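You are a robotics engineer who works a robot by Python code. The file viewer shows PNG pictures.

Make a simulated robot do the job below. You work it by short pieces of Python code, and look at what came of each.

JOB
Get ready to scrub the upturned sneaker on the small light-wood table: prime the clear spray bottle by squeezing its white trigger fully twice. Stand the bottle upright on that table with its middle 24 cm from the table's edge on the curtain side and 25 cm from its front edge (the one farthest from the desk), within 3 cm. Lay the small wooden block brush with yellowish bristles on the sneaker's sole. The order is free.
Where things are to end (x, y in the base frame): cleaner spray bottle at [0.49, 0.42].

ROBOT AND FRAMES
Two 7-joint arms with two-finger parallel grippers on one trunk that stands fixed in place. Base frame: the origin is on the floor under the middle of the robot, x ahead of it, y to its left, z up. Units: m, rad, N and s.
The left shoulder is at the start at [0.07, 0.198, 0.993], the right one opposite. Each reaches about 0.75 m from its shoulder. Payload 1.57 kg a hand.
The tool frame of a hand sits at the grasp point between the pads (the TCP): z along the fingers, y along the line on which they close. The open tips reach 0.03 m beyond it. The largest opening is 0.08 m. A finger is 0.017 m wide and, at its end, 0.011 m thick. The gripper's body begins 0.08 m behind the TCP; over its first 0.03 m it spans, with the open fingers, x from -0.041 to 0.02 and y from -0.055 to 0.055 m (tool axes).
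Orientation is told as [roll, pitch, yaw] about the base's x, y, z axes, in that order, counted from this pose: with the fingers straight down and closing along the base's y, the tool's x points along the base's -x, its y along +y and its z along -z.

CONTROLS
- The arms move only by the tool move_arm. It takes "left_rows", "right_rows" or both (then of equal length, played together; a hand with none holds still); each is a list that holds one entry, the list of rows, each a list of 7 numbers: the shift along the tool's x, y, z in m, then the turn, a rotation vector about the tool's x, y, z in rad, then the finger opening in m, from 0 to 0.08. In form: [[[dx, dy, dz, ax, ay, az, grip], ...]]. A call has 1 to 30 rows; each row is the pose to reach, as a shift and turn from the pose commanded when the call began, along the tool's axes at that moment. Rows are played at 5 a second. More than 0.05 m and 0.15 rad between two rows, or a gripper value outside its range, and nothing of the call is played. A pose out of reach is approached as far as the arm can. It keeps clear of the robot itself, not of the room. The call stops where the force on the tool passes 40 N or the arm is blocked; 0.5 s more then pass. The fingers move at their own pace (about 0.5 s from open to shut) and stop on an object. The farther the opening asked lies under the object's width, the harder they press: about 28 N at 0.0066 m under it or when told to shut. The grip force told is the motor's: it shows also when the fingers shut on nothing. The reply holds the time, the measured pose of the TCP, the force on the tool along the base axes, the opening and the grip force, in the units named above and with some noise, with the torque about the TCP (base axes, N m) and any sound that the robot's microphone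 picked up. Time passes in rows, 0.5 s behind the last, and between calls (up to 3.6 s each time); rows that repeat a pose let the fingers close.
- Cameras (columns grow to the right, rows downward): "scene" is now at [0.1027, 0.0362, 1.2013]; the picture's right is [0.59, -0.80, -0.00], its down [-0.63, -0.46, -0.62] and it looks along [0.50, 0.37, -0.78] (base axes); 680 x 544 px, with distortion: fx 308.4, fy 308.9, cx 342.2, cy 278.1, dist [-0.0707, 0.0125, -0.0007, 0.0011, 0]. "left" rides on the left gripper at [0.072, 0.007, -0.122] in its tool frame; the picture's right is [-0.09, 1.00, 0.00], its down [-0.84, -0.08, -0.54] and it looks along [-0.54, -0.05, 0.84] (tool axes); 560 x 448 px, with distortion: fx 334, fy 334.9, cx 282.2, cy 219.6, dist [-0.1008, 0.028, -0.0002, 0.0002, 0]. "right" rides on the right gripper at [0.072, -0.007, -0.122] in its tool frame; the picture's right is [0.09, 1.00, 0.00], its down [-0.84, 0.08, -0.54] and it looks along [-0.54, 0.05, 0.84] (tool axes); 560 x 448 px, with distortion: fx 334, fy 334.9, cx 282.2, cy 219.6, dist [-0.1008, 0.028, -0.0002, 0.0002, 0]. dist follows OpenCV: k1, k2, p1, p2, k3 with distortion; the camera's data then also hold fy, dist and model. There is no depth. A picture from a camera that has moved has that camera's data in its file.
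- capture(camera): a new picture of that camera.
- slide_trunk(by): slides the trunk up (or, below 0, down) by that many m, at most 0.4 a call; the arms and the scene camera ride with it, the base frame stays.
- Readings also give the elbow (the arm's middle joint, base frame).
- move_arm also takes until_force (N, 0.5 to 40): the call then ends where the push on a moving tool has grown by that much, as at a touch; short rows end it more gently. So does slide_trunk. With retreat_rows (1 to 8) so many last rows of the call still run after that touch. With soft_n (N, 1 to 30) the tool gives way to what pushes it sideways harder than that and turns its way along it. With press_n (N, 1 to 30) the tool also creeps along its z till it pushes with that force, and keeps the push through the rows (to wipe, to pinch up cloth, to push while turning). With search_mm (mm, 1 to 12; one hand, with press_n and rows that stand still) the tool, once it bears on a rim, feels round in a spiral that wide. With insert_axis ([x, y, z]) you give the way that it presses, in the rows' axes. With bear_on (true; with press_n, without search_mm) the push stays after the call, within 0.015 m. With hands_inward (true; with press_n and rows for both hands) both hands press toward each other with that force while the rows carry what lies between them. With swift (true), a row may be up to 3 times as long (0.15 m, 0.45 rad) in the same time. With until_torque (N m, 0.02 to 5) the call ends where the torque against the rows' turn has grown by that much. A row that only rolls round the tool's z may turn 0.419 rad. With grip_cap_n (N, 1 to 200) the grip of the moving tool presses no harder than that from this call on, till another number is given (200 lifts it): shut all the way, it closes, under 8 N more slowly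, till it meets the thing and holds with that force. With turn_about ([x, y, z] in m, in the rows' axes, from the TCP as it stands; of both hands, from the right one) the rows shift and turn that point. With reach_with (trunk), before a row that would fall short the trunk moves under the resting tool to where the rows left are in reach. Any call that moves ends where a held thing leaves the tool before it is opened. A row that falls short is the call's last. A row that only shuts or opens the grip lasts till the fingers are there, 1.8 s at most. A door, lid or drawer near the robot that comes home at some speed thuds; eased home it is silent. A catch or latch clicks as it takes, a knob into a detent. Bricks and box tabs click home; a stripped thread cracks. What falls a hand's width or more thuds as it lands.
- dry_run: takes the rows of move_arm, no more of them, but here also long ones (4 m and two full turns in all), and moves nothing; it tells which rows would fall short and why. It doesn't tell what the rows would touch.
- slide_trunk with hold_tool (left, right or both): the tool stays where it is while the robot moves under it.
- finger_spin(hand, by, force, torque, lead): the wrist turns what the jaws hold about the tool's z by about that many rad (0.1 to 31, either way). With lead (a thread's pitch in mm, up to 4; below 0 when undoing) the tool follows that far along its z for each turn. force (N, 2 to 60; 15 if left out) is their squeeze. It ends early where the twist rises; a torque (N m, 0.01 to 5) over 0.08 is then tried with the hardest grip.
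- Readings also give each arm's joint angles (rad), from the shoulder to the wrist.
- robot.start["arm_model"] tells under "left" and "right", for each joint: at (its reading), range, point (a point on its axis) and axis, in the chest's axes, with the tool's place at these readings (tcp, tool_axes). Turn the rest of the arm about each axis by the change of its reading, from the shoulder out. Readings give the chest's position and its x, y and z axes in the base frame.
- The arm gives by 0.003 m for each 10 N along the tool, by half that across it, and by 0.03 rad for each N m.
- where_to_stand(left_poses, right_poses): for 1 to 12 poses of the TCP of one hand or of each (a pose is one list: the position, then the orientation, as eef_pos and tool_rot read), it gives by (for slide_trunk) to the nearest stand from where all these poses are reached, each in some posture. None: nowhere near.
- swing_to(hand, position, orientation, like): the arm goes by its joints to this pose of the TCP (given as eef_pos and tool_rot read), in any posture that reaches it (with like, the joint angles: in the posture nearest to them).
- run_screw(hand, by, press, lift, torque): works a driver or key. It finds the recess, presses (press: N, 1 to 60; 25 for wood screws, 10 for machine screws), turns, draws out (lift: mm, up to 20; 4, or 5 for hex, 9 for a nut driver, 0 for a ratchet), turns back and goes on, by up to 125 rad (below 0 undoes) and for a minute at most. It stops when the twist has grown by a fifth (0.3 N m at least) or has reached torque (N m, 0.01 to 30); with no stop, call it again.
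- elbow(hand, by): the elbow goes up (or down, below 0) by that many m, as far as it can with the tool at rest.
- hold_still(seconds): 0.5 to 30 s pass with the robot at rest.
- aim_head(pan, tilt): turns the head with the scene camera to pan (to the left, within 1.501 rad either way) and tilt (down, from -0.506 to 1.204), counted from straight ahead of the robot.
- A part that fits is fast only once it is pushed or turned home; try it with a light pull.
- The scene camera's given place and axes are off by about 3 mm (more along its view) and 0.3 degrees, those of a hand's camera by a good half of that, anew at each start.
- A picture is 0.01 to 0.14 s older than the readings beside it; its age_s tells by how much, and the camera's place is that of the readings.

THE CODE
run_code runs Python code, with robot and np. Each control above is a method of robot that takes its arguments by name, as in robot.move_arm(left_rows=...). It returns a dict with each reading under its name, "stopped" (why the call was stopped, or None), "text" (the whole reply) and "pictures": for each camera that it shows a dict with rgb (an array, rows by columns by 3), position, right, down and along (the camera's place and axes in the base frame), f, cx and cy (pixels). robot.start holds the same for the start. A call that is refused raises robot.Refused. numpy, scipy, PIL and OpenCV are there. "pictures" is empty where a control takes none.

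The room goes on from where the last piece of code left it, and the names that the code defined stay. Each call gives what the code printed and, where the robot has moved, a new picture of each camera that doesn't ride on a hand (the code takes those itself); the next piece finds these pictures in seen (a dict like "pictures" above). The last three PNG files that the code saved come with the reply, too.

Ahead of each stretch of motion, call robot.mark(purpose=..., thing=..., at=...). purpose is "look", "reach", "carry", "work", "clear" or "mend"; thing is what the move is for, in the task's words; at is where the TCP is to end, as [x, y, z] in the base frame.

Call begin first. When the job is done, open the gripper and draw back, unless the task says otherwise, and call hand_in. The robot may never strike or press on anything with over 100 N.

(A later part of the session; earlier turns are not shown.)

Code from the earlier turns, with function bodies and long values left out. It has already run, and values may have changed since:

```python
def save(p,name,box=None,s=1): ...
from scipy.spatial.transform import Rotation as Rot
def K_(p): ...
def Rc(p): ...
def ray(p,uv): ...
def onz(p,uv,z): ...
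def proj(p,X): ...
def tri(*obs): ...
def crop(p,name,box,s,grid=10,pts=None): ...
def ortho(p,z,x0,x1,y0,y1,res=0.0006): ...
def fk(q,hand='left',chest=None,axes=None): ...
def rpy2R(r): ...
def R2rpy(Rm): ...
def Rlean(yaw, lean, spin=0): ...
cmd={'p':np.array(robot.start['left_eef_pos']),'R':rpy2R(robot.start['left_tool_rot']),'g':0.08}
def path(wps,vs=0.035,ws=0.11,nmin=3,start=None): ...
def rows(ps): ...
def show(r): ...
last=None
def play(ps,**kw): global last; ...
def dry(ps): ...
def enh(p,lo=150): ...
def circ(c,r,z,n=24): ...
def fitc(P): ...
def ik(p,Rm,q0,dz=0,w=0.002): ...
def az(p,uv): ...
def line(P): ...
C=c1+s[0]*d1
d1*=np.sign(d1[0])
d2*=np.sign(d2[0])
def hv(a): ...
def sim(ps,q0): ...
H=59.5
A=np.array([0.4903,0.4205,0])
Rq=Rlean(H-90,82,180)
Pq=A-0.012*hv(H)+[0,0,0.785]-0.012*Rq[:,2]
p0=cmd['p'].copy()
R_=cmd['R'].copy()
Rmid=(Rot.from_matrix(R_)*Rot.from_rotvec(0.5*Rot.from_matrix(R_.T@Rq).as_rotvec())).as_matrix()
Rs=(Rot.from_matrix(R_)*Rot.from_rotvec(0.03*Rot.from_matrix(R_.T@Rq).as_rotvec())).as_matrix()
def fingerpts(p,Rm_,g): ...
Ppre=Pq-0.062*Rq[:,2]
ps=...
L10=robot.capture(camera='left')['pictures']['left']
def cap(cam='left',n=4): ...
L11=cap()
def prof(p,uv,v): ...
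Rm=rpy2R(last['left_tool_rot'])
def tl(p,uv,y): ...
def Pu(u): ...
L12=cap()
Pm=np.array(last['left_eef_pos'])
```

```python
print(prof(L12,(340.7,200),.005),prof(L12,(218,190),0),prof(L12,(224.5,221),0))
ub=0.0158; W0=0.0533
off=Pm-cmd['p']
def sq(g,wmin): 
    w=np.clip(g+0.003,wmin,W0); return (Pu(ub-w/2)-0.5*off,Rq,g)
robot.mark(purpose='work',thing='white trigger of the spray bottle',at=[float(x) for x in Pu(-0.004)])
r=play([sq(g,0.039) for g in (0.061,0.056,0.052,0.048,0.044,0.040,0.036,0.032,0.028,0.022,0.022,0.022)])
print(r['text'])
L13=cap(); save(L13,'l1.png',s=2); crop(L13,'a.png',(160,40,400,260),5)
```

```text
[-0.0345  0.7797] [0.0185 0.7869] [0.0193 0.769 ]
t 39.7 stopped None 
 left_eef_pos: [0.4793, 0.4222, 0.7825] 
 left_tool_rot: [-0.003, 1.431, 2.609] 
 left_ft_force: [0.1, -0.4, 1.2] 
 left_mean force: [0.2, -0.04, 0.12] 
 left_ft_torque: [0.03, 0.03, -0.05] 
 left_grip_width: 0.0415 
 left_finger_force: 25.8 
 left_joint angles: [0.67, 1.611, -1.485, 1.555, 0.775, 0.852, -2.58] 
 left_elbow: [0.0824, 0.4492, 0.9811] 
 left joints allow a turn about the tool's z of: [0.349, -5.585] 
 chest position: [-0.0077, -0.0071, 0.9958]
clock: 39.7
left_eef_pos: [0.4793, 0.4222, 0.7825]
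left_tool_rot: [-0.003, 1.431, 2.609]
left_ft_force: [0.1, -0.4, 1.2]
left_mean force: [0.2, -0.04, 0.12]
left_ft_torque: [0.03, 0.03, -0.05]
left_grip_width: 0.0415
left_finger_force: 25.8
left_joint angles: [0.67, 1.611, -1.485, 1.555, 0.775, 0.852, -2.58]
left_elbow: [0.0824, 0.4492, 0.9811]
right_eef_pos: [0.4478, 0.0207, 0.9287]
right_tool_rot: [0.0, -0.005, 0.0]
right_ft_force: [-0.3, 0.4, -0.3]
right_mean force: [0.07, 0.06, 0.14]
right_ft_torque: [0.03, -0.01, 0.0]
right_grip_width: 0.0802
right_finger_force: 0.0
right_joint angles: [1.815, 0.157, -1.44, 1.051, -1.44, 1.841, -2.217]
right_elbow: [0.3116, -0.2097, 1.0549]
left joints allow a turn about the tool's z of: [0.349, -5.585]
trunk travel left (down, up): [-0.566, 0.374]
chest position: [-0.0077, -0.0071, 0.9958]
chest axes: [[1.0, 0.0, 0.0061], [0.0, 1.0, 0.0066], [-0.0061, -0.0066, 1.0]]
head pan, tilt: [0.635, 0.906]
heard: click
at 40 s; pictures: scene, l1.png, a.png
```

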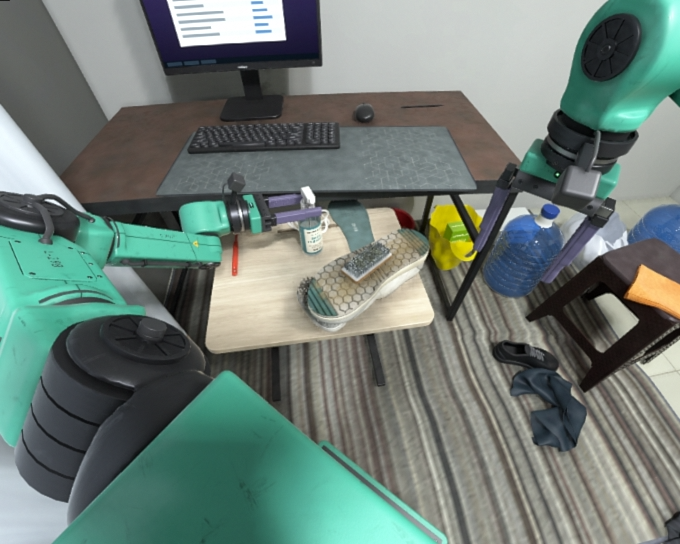

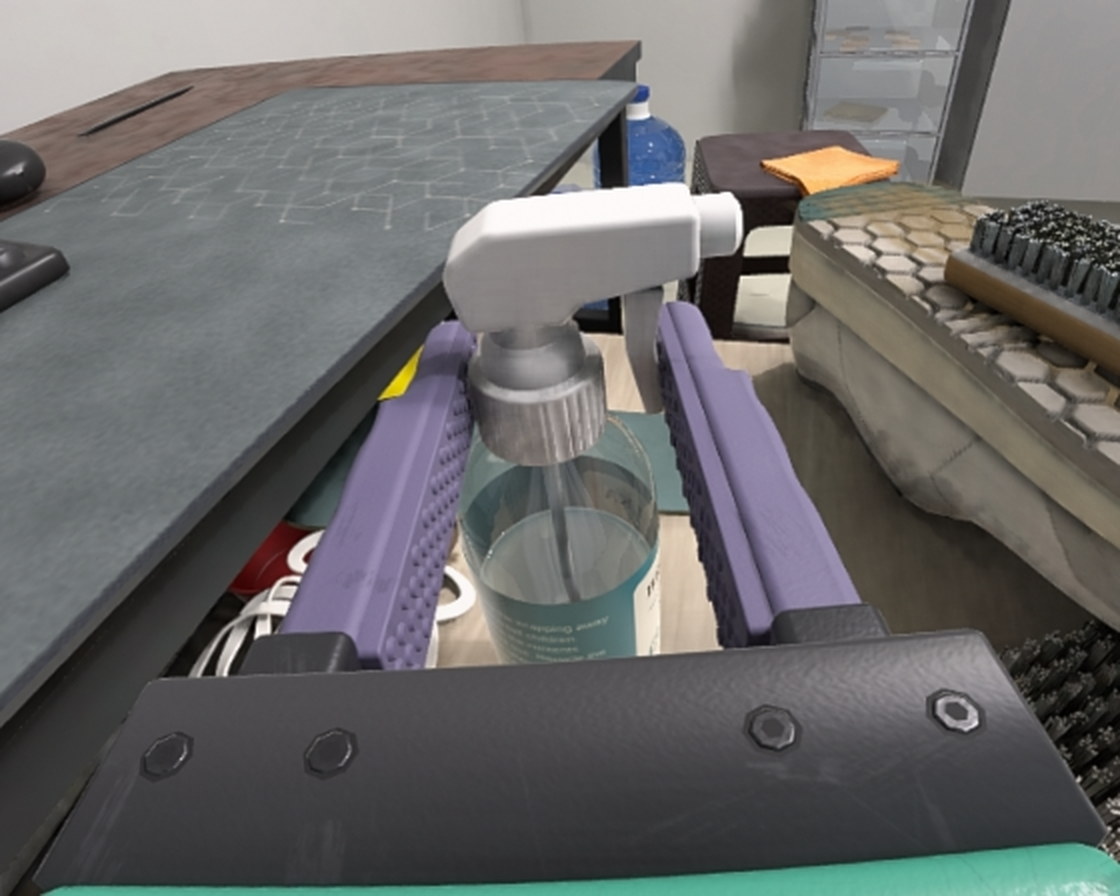

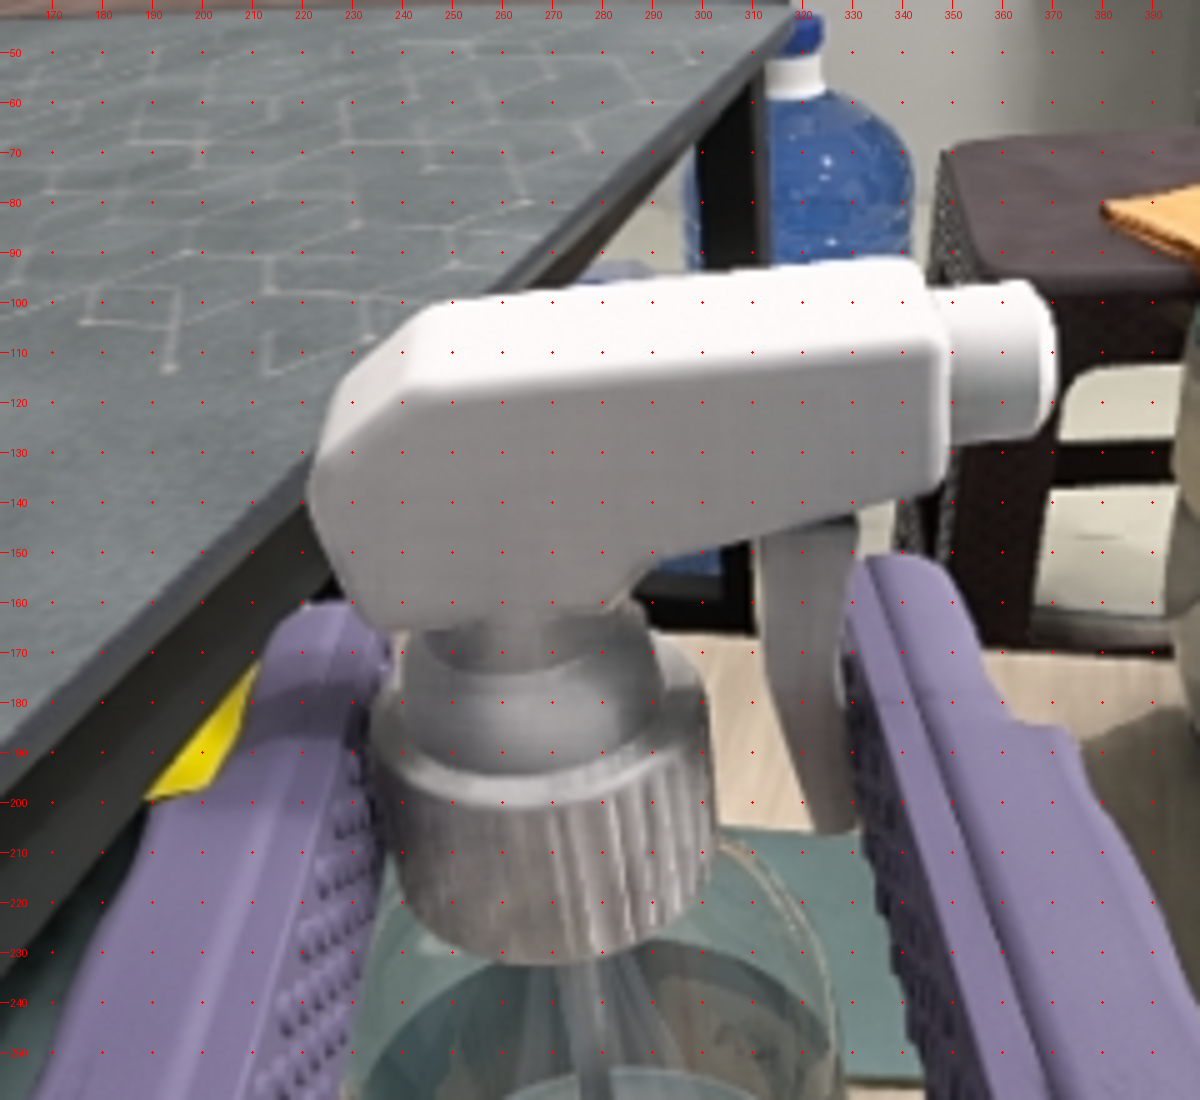

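```python
ub=0.0165
r=play([sq(g,0.0415) for g in (0.038,0.043,0.048,0.053,0.058,0.062)])
print([l for l in r['text'].split('\n') if 'heard' in l])
L14=cap(); save(L14,'l1.png',s=2); crop(L14,'a.png',(160,40,400,260),5)
```

```text
t 41.3 stopped None 
 left_eef_pos: [0.4767, 0.4168, 0.7825] 
 left_tool_rot: [-0.007, 1.429, 2.607] 
 left_ft_force: [0.0, -0.1, 0.0] 
 left_mean force: [-0.38, 0.11, 0.28] 
 left_ft_torque: [0.0, 0.0, 0.01] 
 left_grip_width: 0.0624 
 left_finger_force: 0.2 
 left_joint angles: [0.67, 1.632, -1.489, 1.6, 0.794, 0.833, -2.608] 
 left_elbow: [0.0812, 0.4496, 0.9806] 
 left joints allow a turn about the tool's z of: [0.349, -5.585] 
 chest position: [-0.0078, -0.0072, 0.9958]
[]
at 41 s; pictures: scene, l1.png, a.png
```

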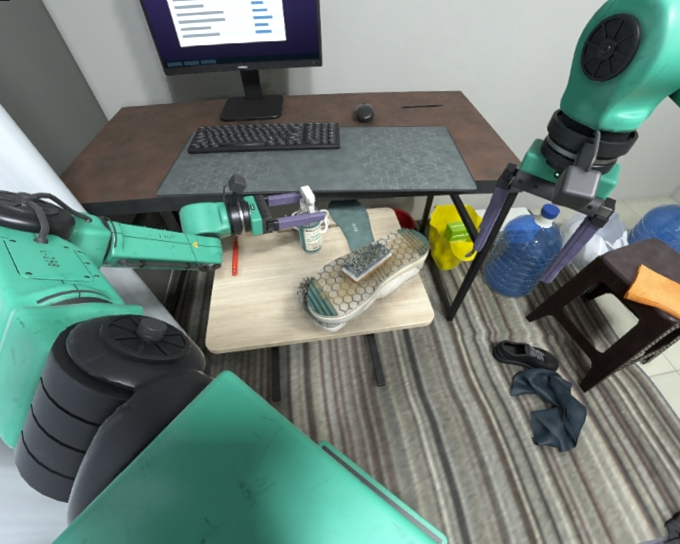

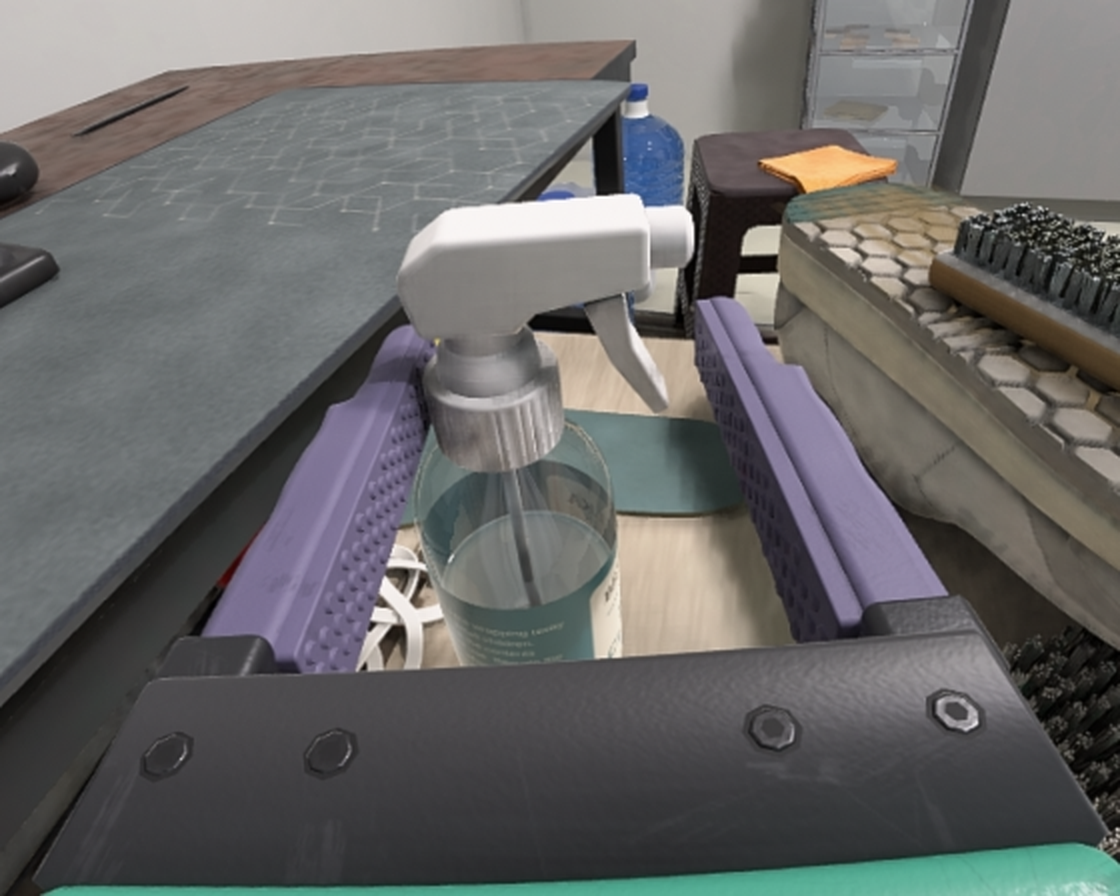

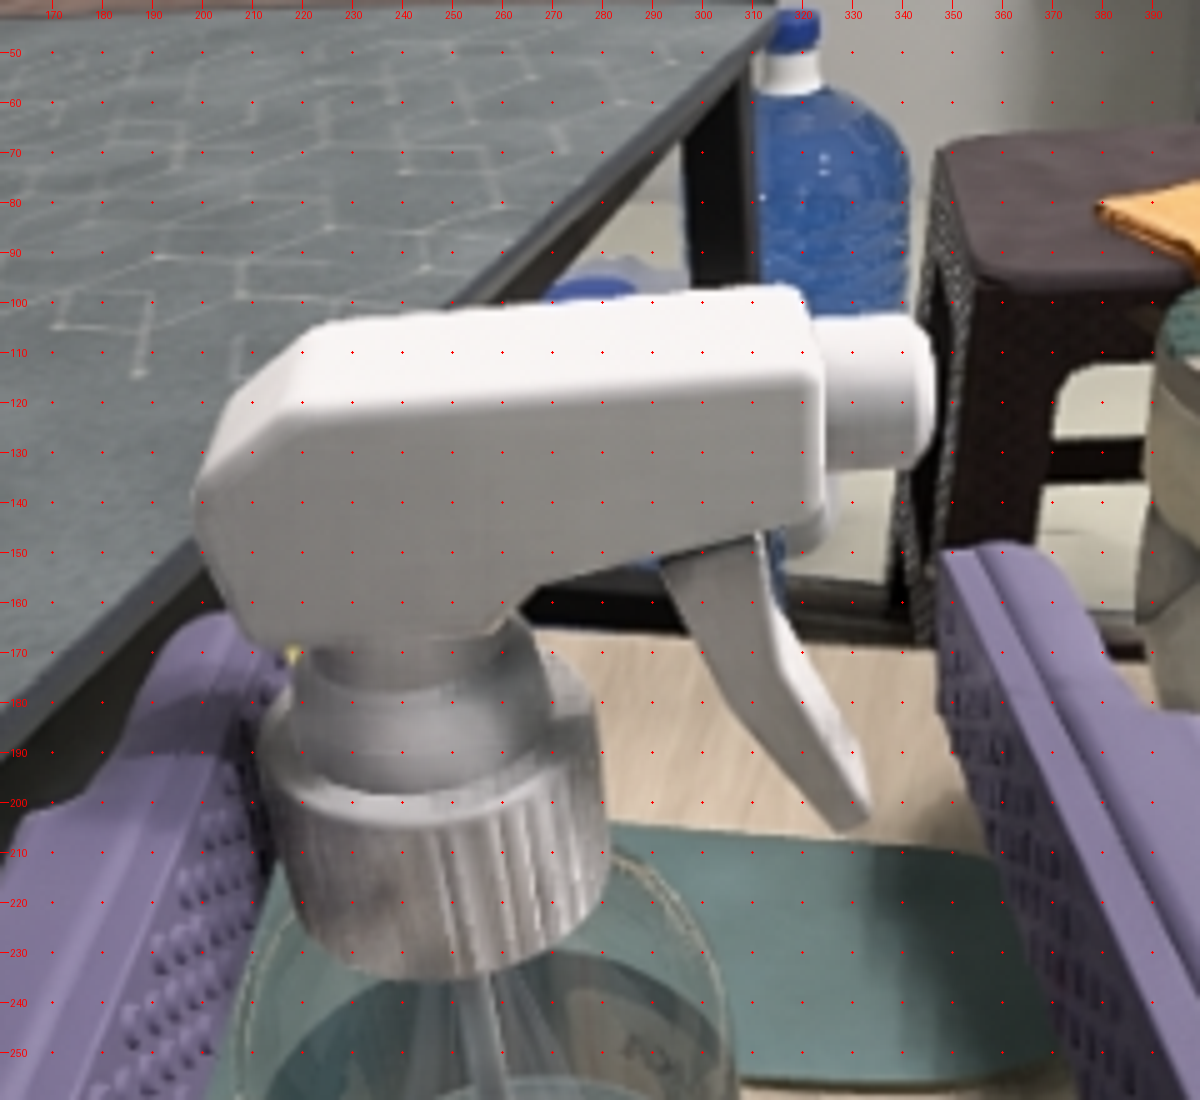

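```python
ub=0.0195
r=play([sq(g,0.0415) for g in (0.058,0.054,0.050,0.046,0.042,0.038,0.033,0.02,0.0,0.0)])
print([l for l in r['text'].split('\n') if 'heard' in l])
L15=cap(); save(L15,'l1.png',s=2); crop(L15,'a.png',(160,40,400,260),5)
```

```text
t 44.1 stopped None 
 left_eef_pos: [0.481, 0.4244, 0.783] 
 left_tool_rot: [-0.016, 1.433, 2.597] 
 left_ft_force: [0.1, 0.0, 0.1] 
 left_mean force: [0.16, -0.3, -0.16] 
 left_ft_torque: [0.03, -0.04, -0.01] 
 left_grip_width: 0.0416 
 left_finger_force: 27.1 
 left_joint angles: [0.668, 1.606, -1.482, 1.541, 0.773, 0.857, -2.576] 
 left_elbow: [0.0828, 0.45, 0.9781] 
 left joints allow a turn about the tool's z of: [0.349, -5.585] 
 chest position: [-0.0076, -0.0071, 0.9958]
['heard: click']
at 44 s; pictures: scene, l1.png, a.png
```

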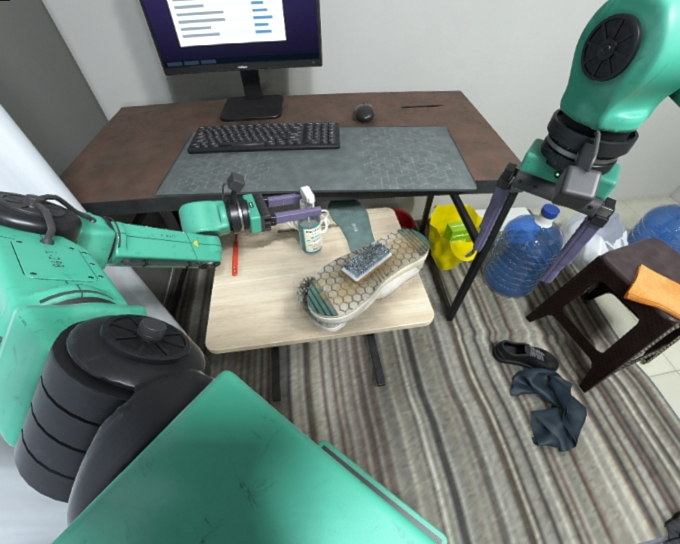

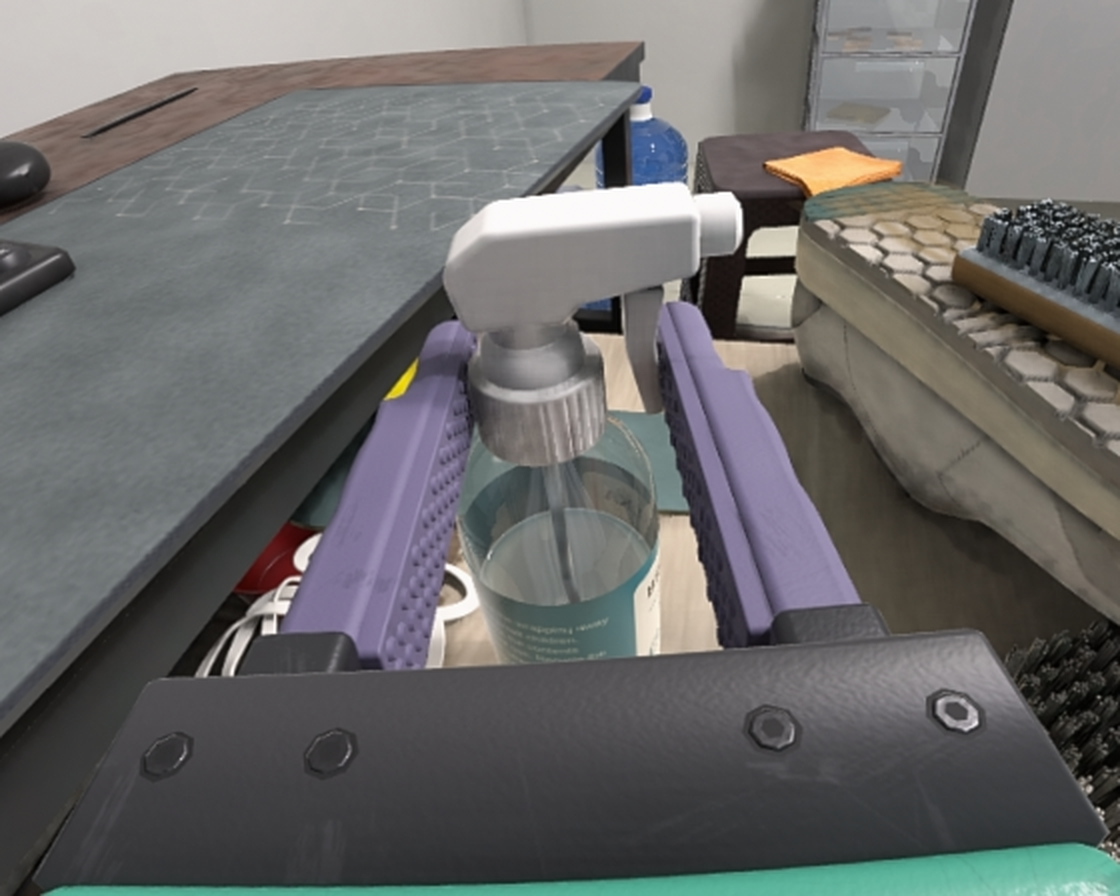

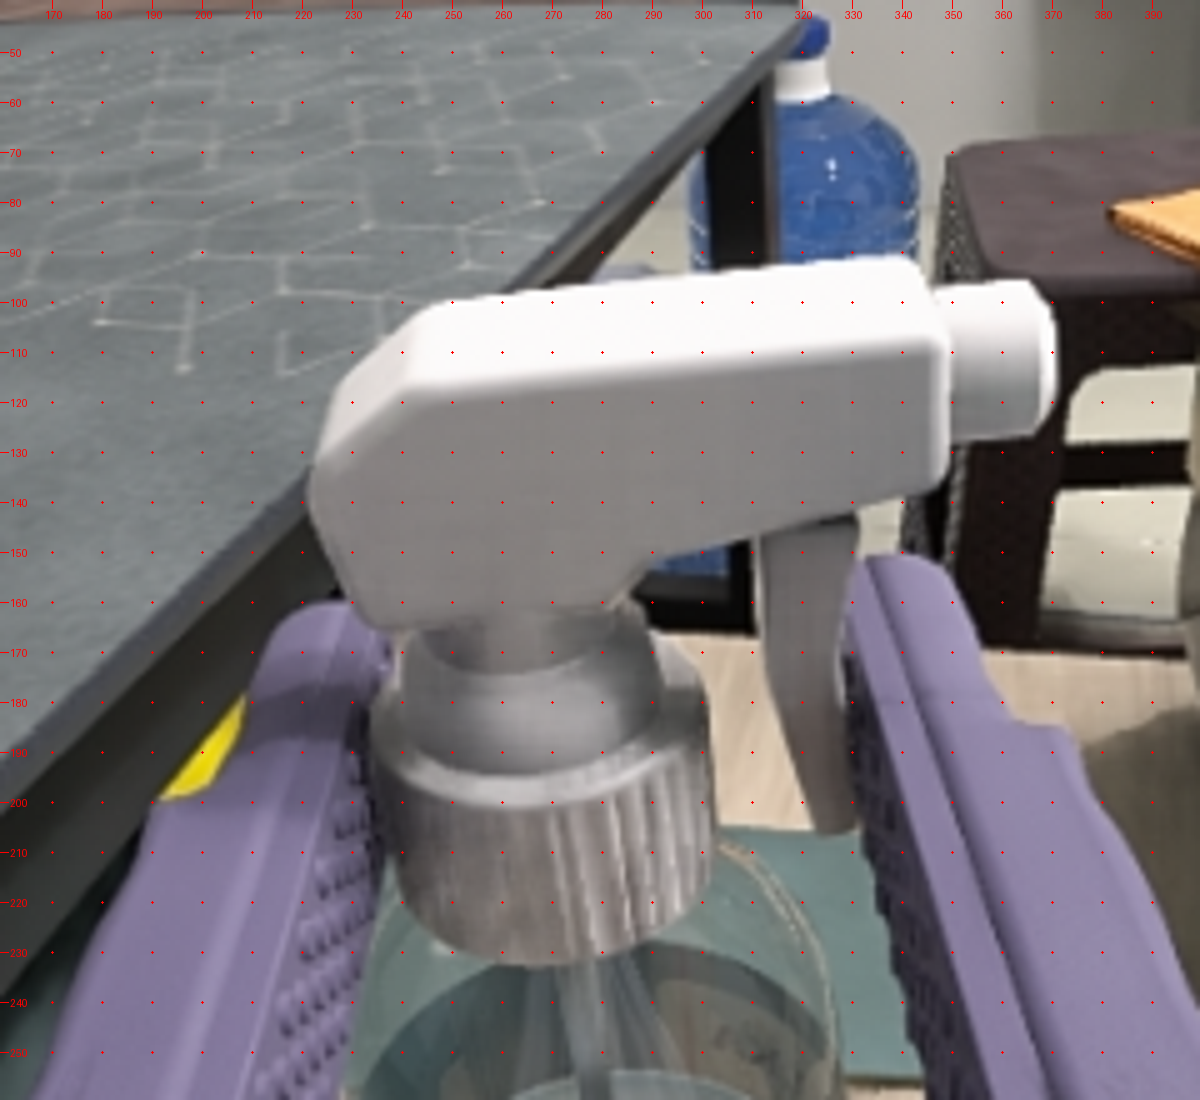

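```python
ub=0.0205
ps=[sq(g,0.0415) for g in (0.038,0.043,0.048,0.053,0.06,0.07,0.08)]
pe=ps[-1][0]
Pend=pe-0.10*Rq[:,2]+[0,0,0.035]
ps+=path([(pe-0.045*Rq[:,2]+[0,0,0.003],Rq,0.08),(Pend,Rq,0.08)],vs=0.022,start=ps[-1])
t=robot.dry_run(left_rows=rows(ps))['text']; print(t)
if 'every row' in t:
    robot.mark(purpose='clear',thing='clear spray bottle',at=[float(x) for x in Pend])
    r=play(ps); print([l for l in r['text'].split('\n') if 'heard' in l])
    L16=cap(); save(L16,'l1.png',s=2); S9=cap('scene'); save(S9,'a.png',(190,180,450,370),5)
    crop(L16,'b.png',(200,90,380,360),4,pts=circ([0.49,0.42],0.025,0.638))
```

```text
every row is in reach
t 47.8 stopped None 
 left_eef_pos: [0.3951, 0.47, 0.8304] 
 left_tool_rot: [-0.016, 1.431, 2.598] 
 left_ft_force: [0.1, -0.6, 0.5] 
 left_ft_torque: [-0.03, 0.02, -0.01] 
 left_grip_width: 0.08 
 left_finger_force: 0.0 
 left_joint angles: [0.604, 1.918, -1.562, 1.669, 0.775, 1.087, -2.541] 
 left_elbow: [0.0365, 0.4428, 1.0414] 
 left joints allow a turn about the tool's z of: [0.524, -5.76] 
 chest position: [-0.0082, -0.0072, 0.9958]
[]
at 48 s; pictures: scene, l1.png, a.png, b.png
```

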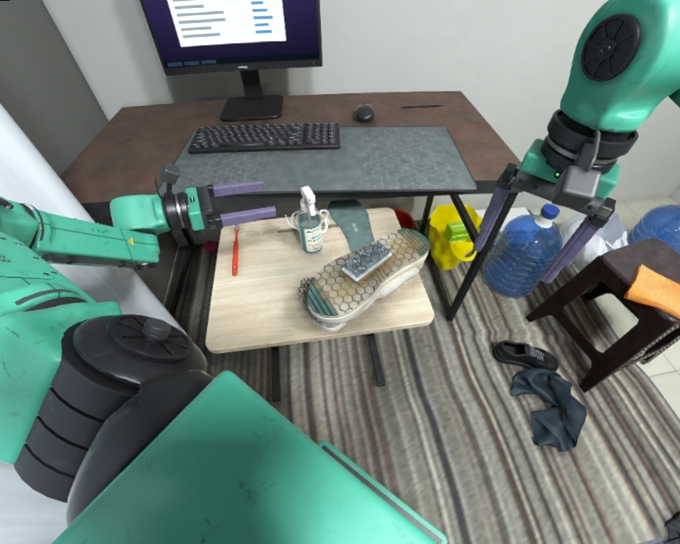

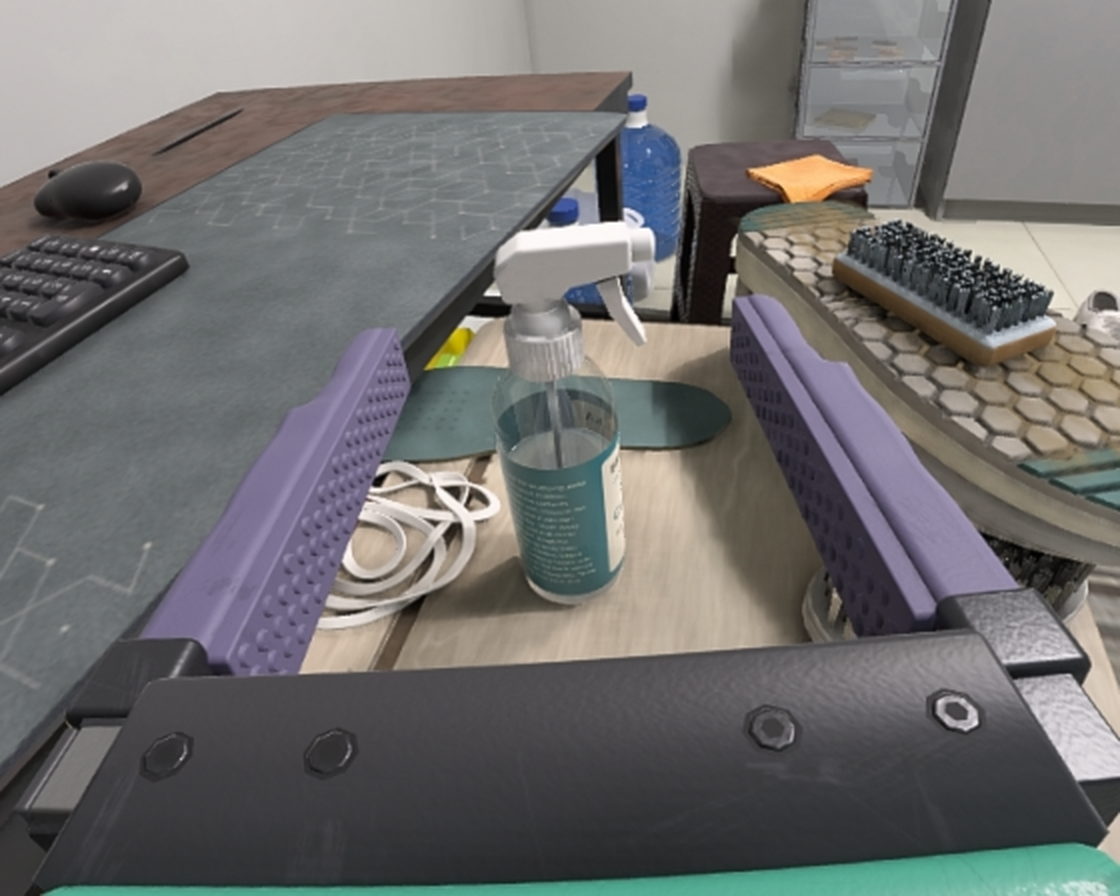

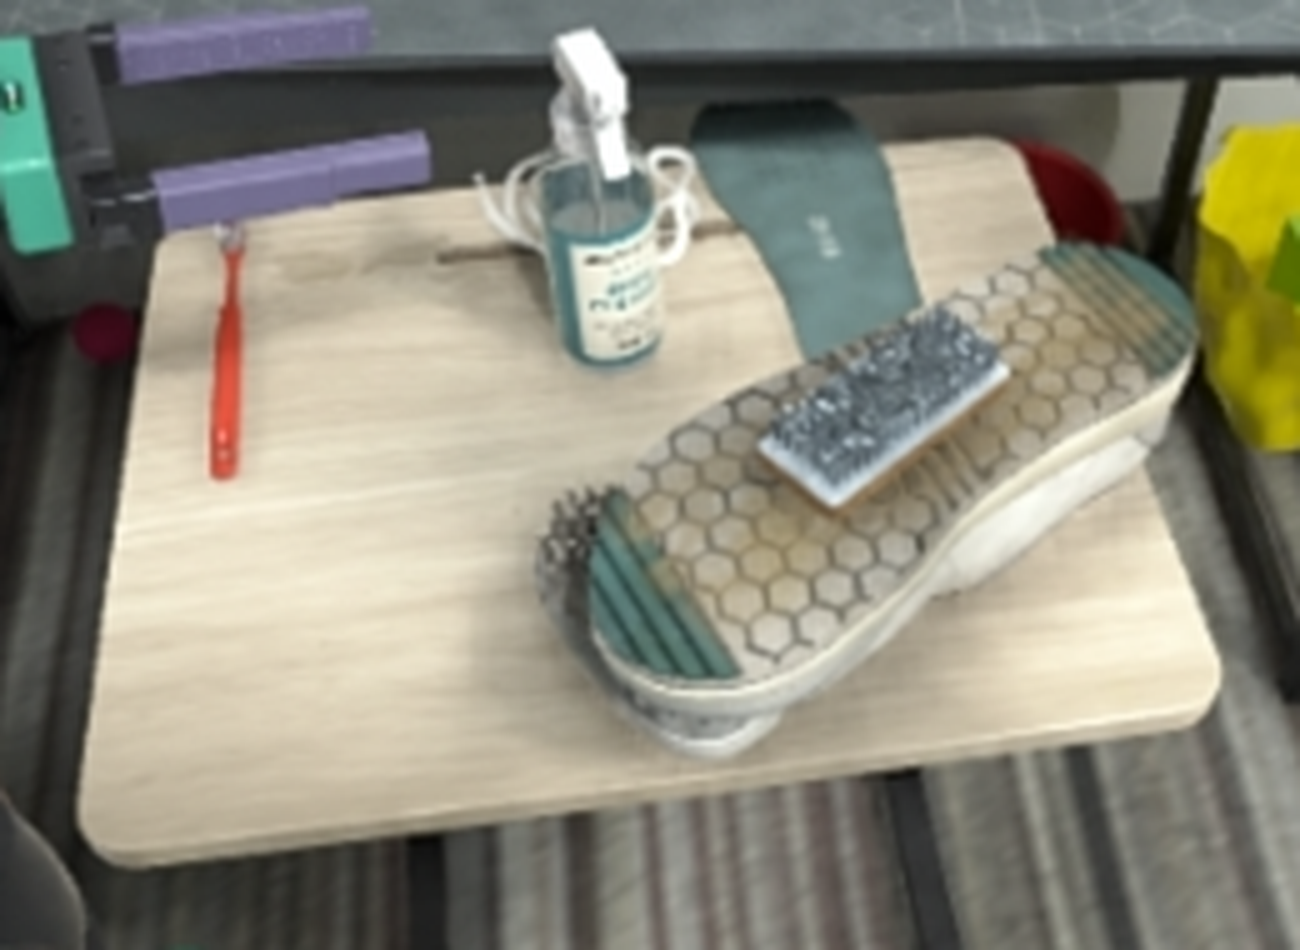

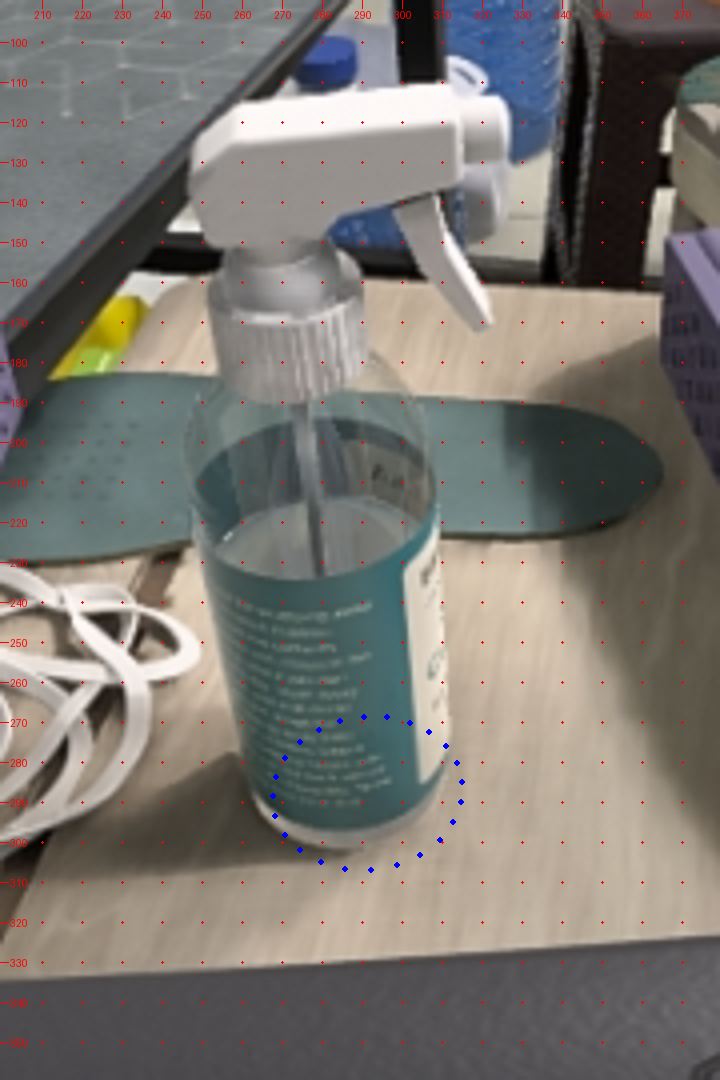

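```python
c=fitc([onz(L16,uv,0.641) for uv in [(261.5,287),(266,295),(275,300),(286,301.7),(298,298),(307,291),(311.5,281)]])
print(c,'from curtain edge',(c[:2]-C)@d1,'from front edge',(c[:2]-C)@d2)
```

```text
[0.4987 0.4211 0.0269] from curtain edge 0.24594586879115432 from front edge 0.2532357906494004
at 48 s; pictures: none, as the robot has not moved
```

Request:
hand_in()

```text
Handed in.
```

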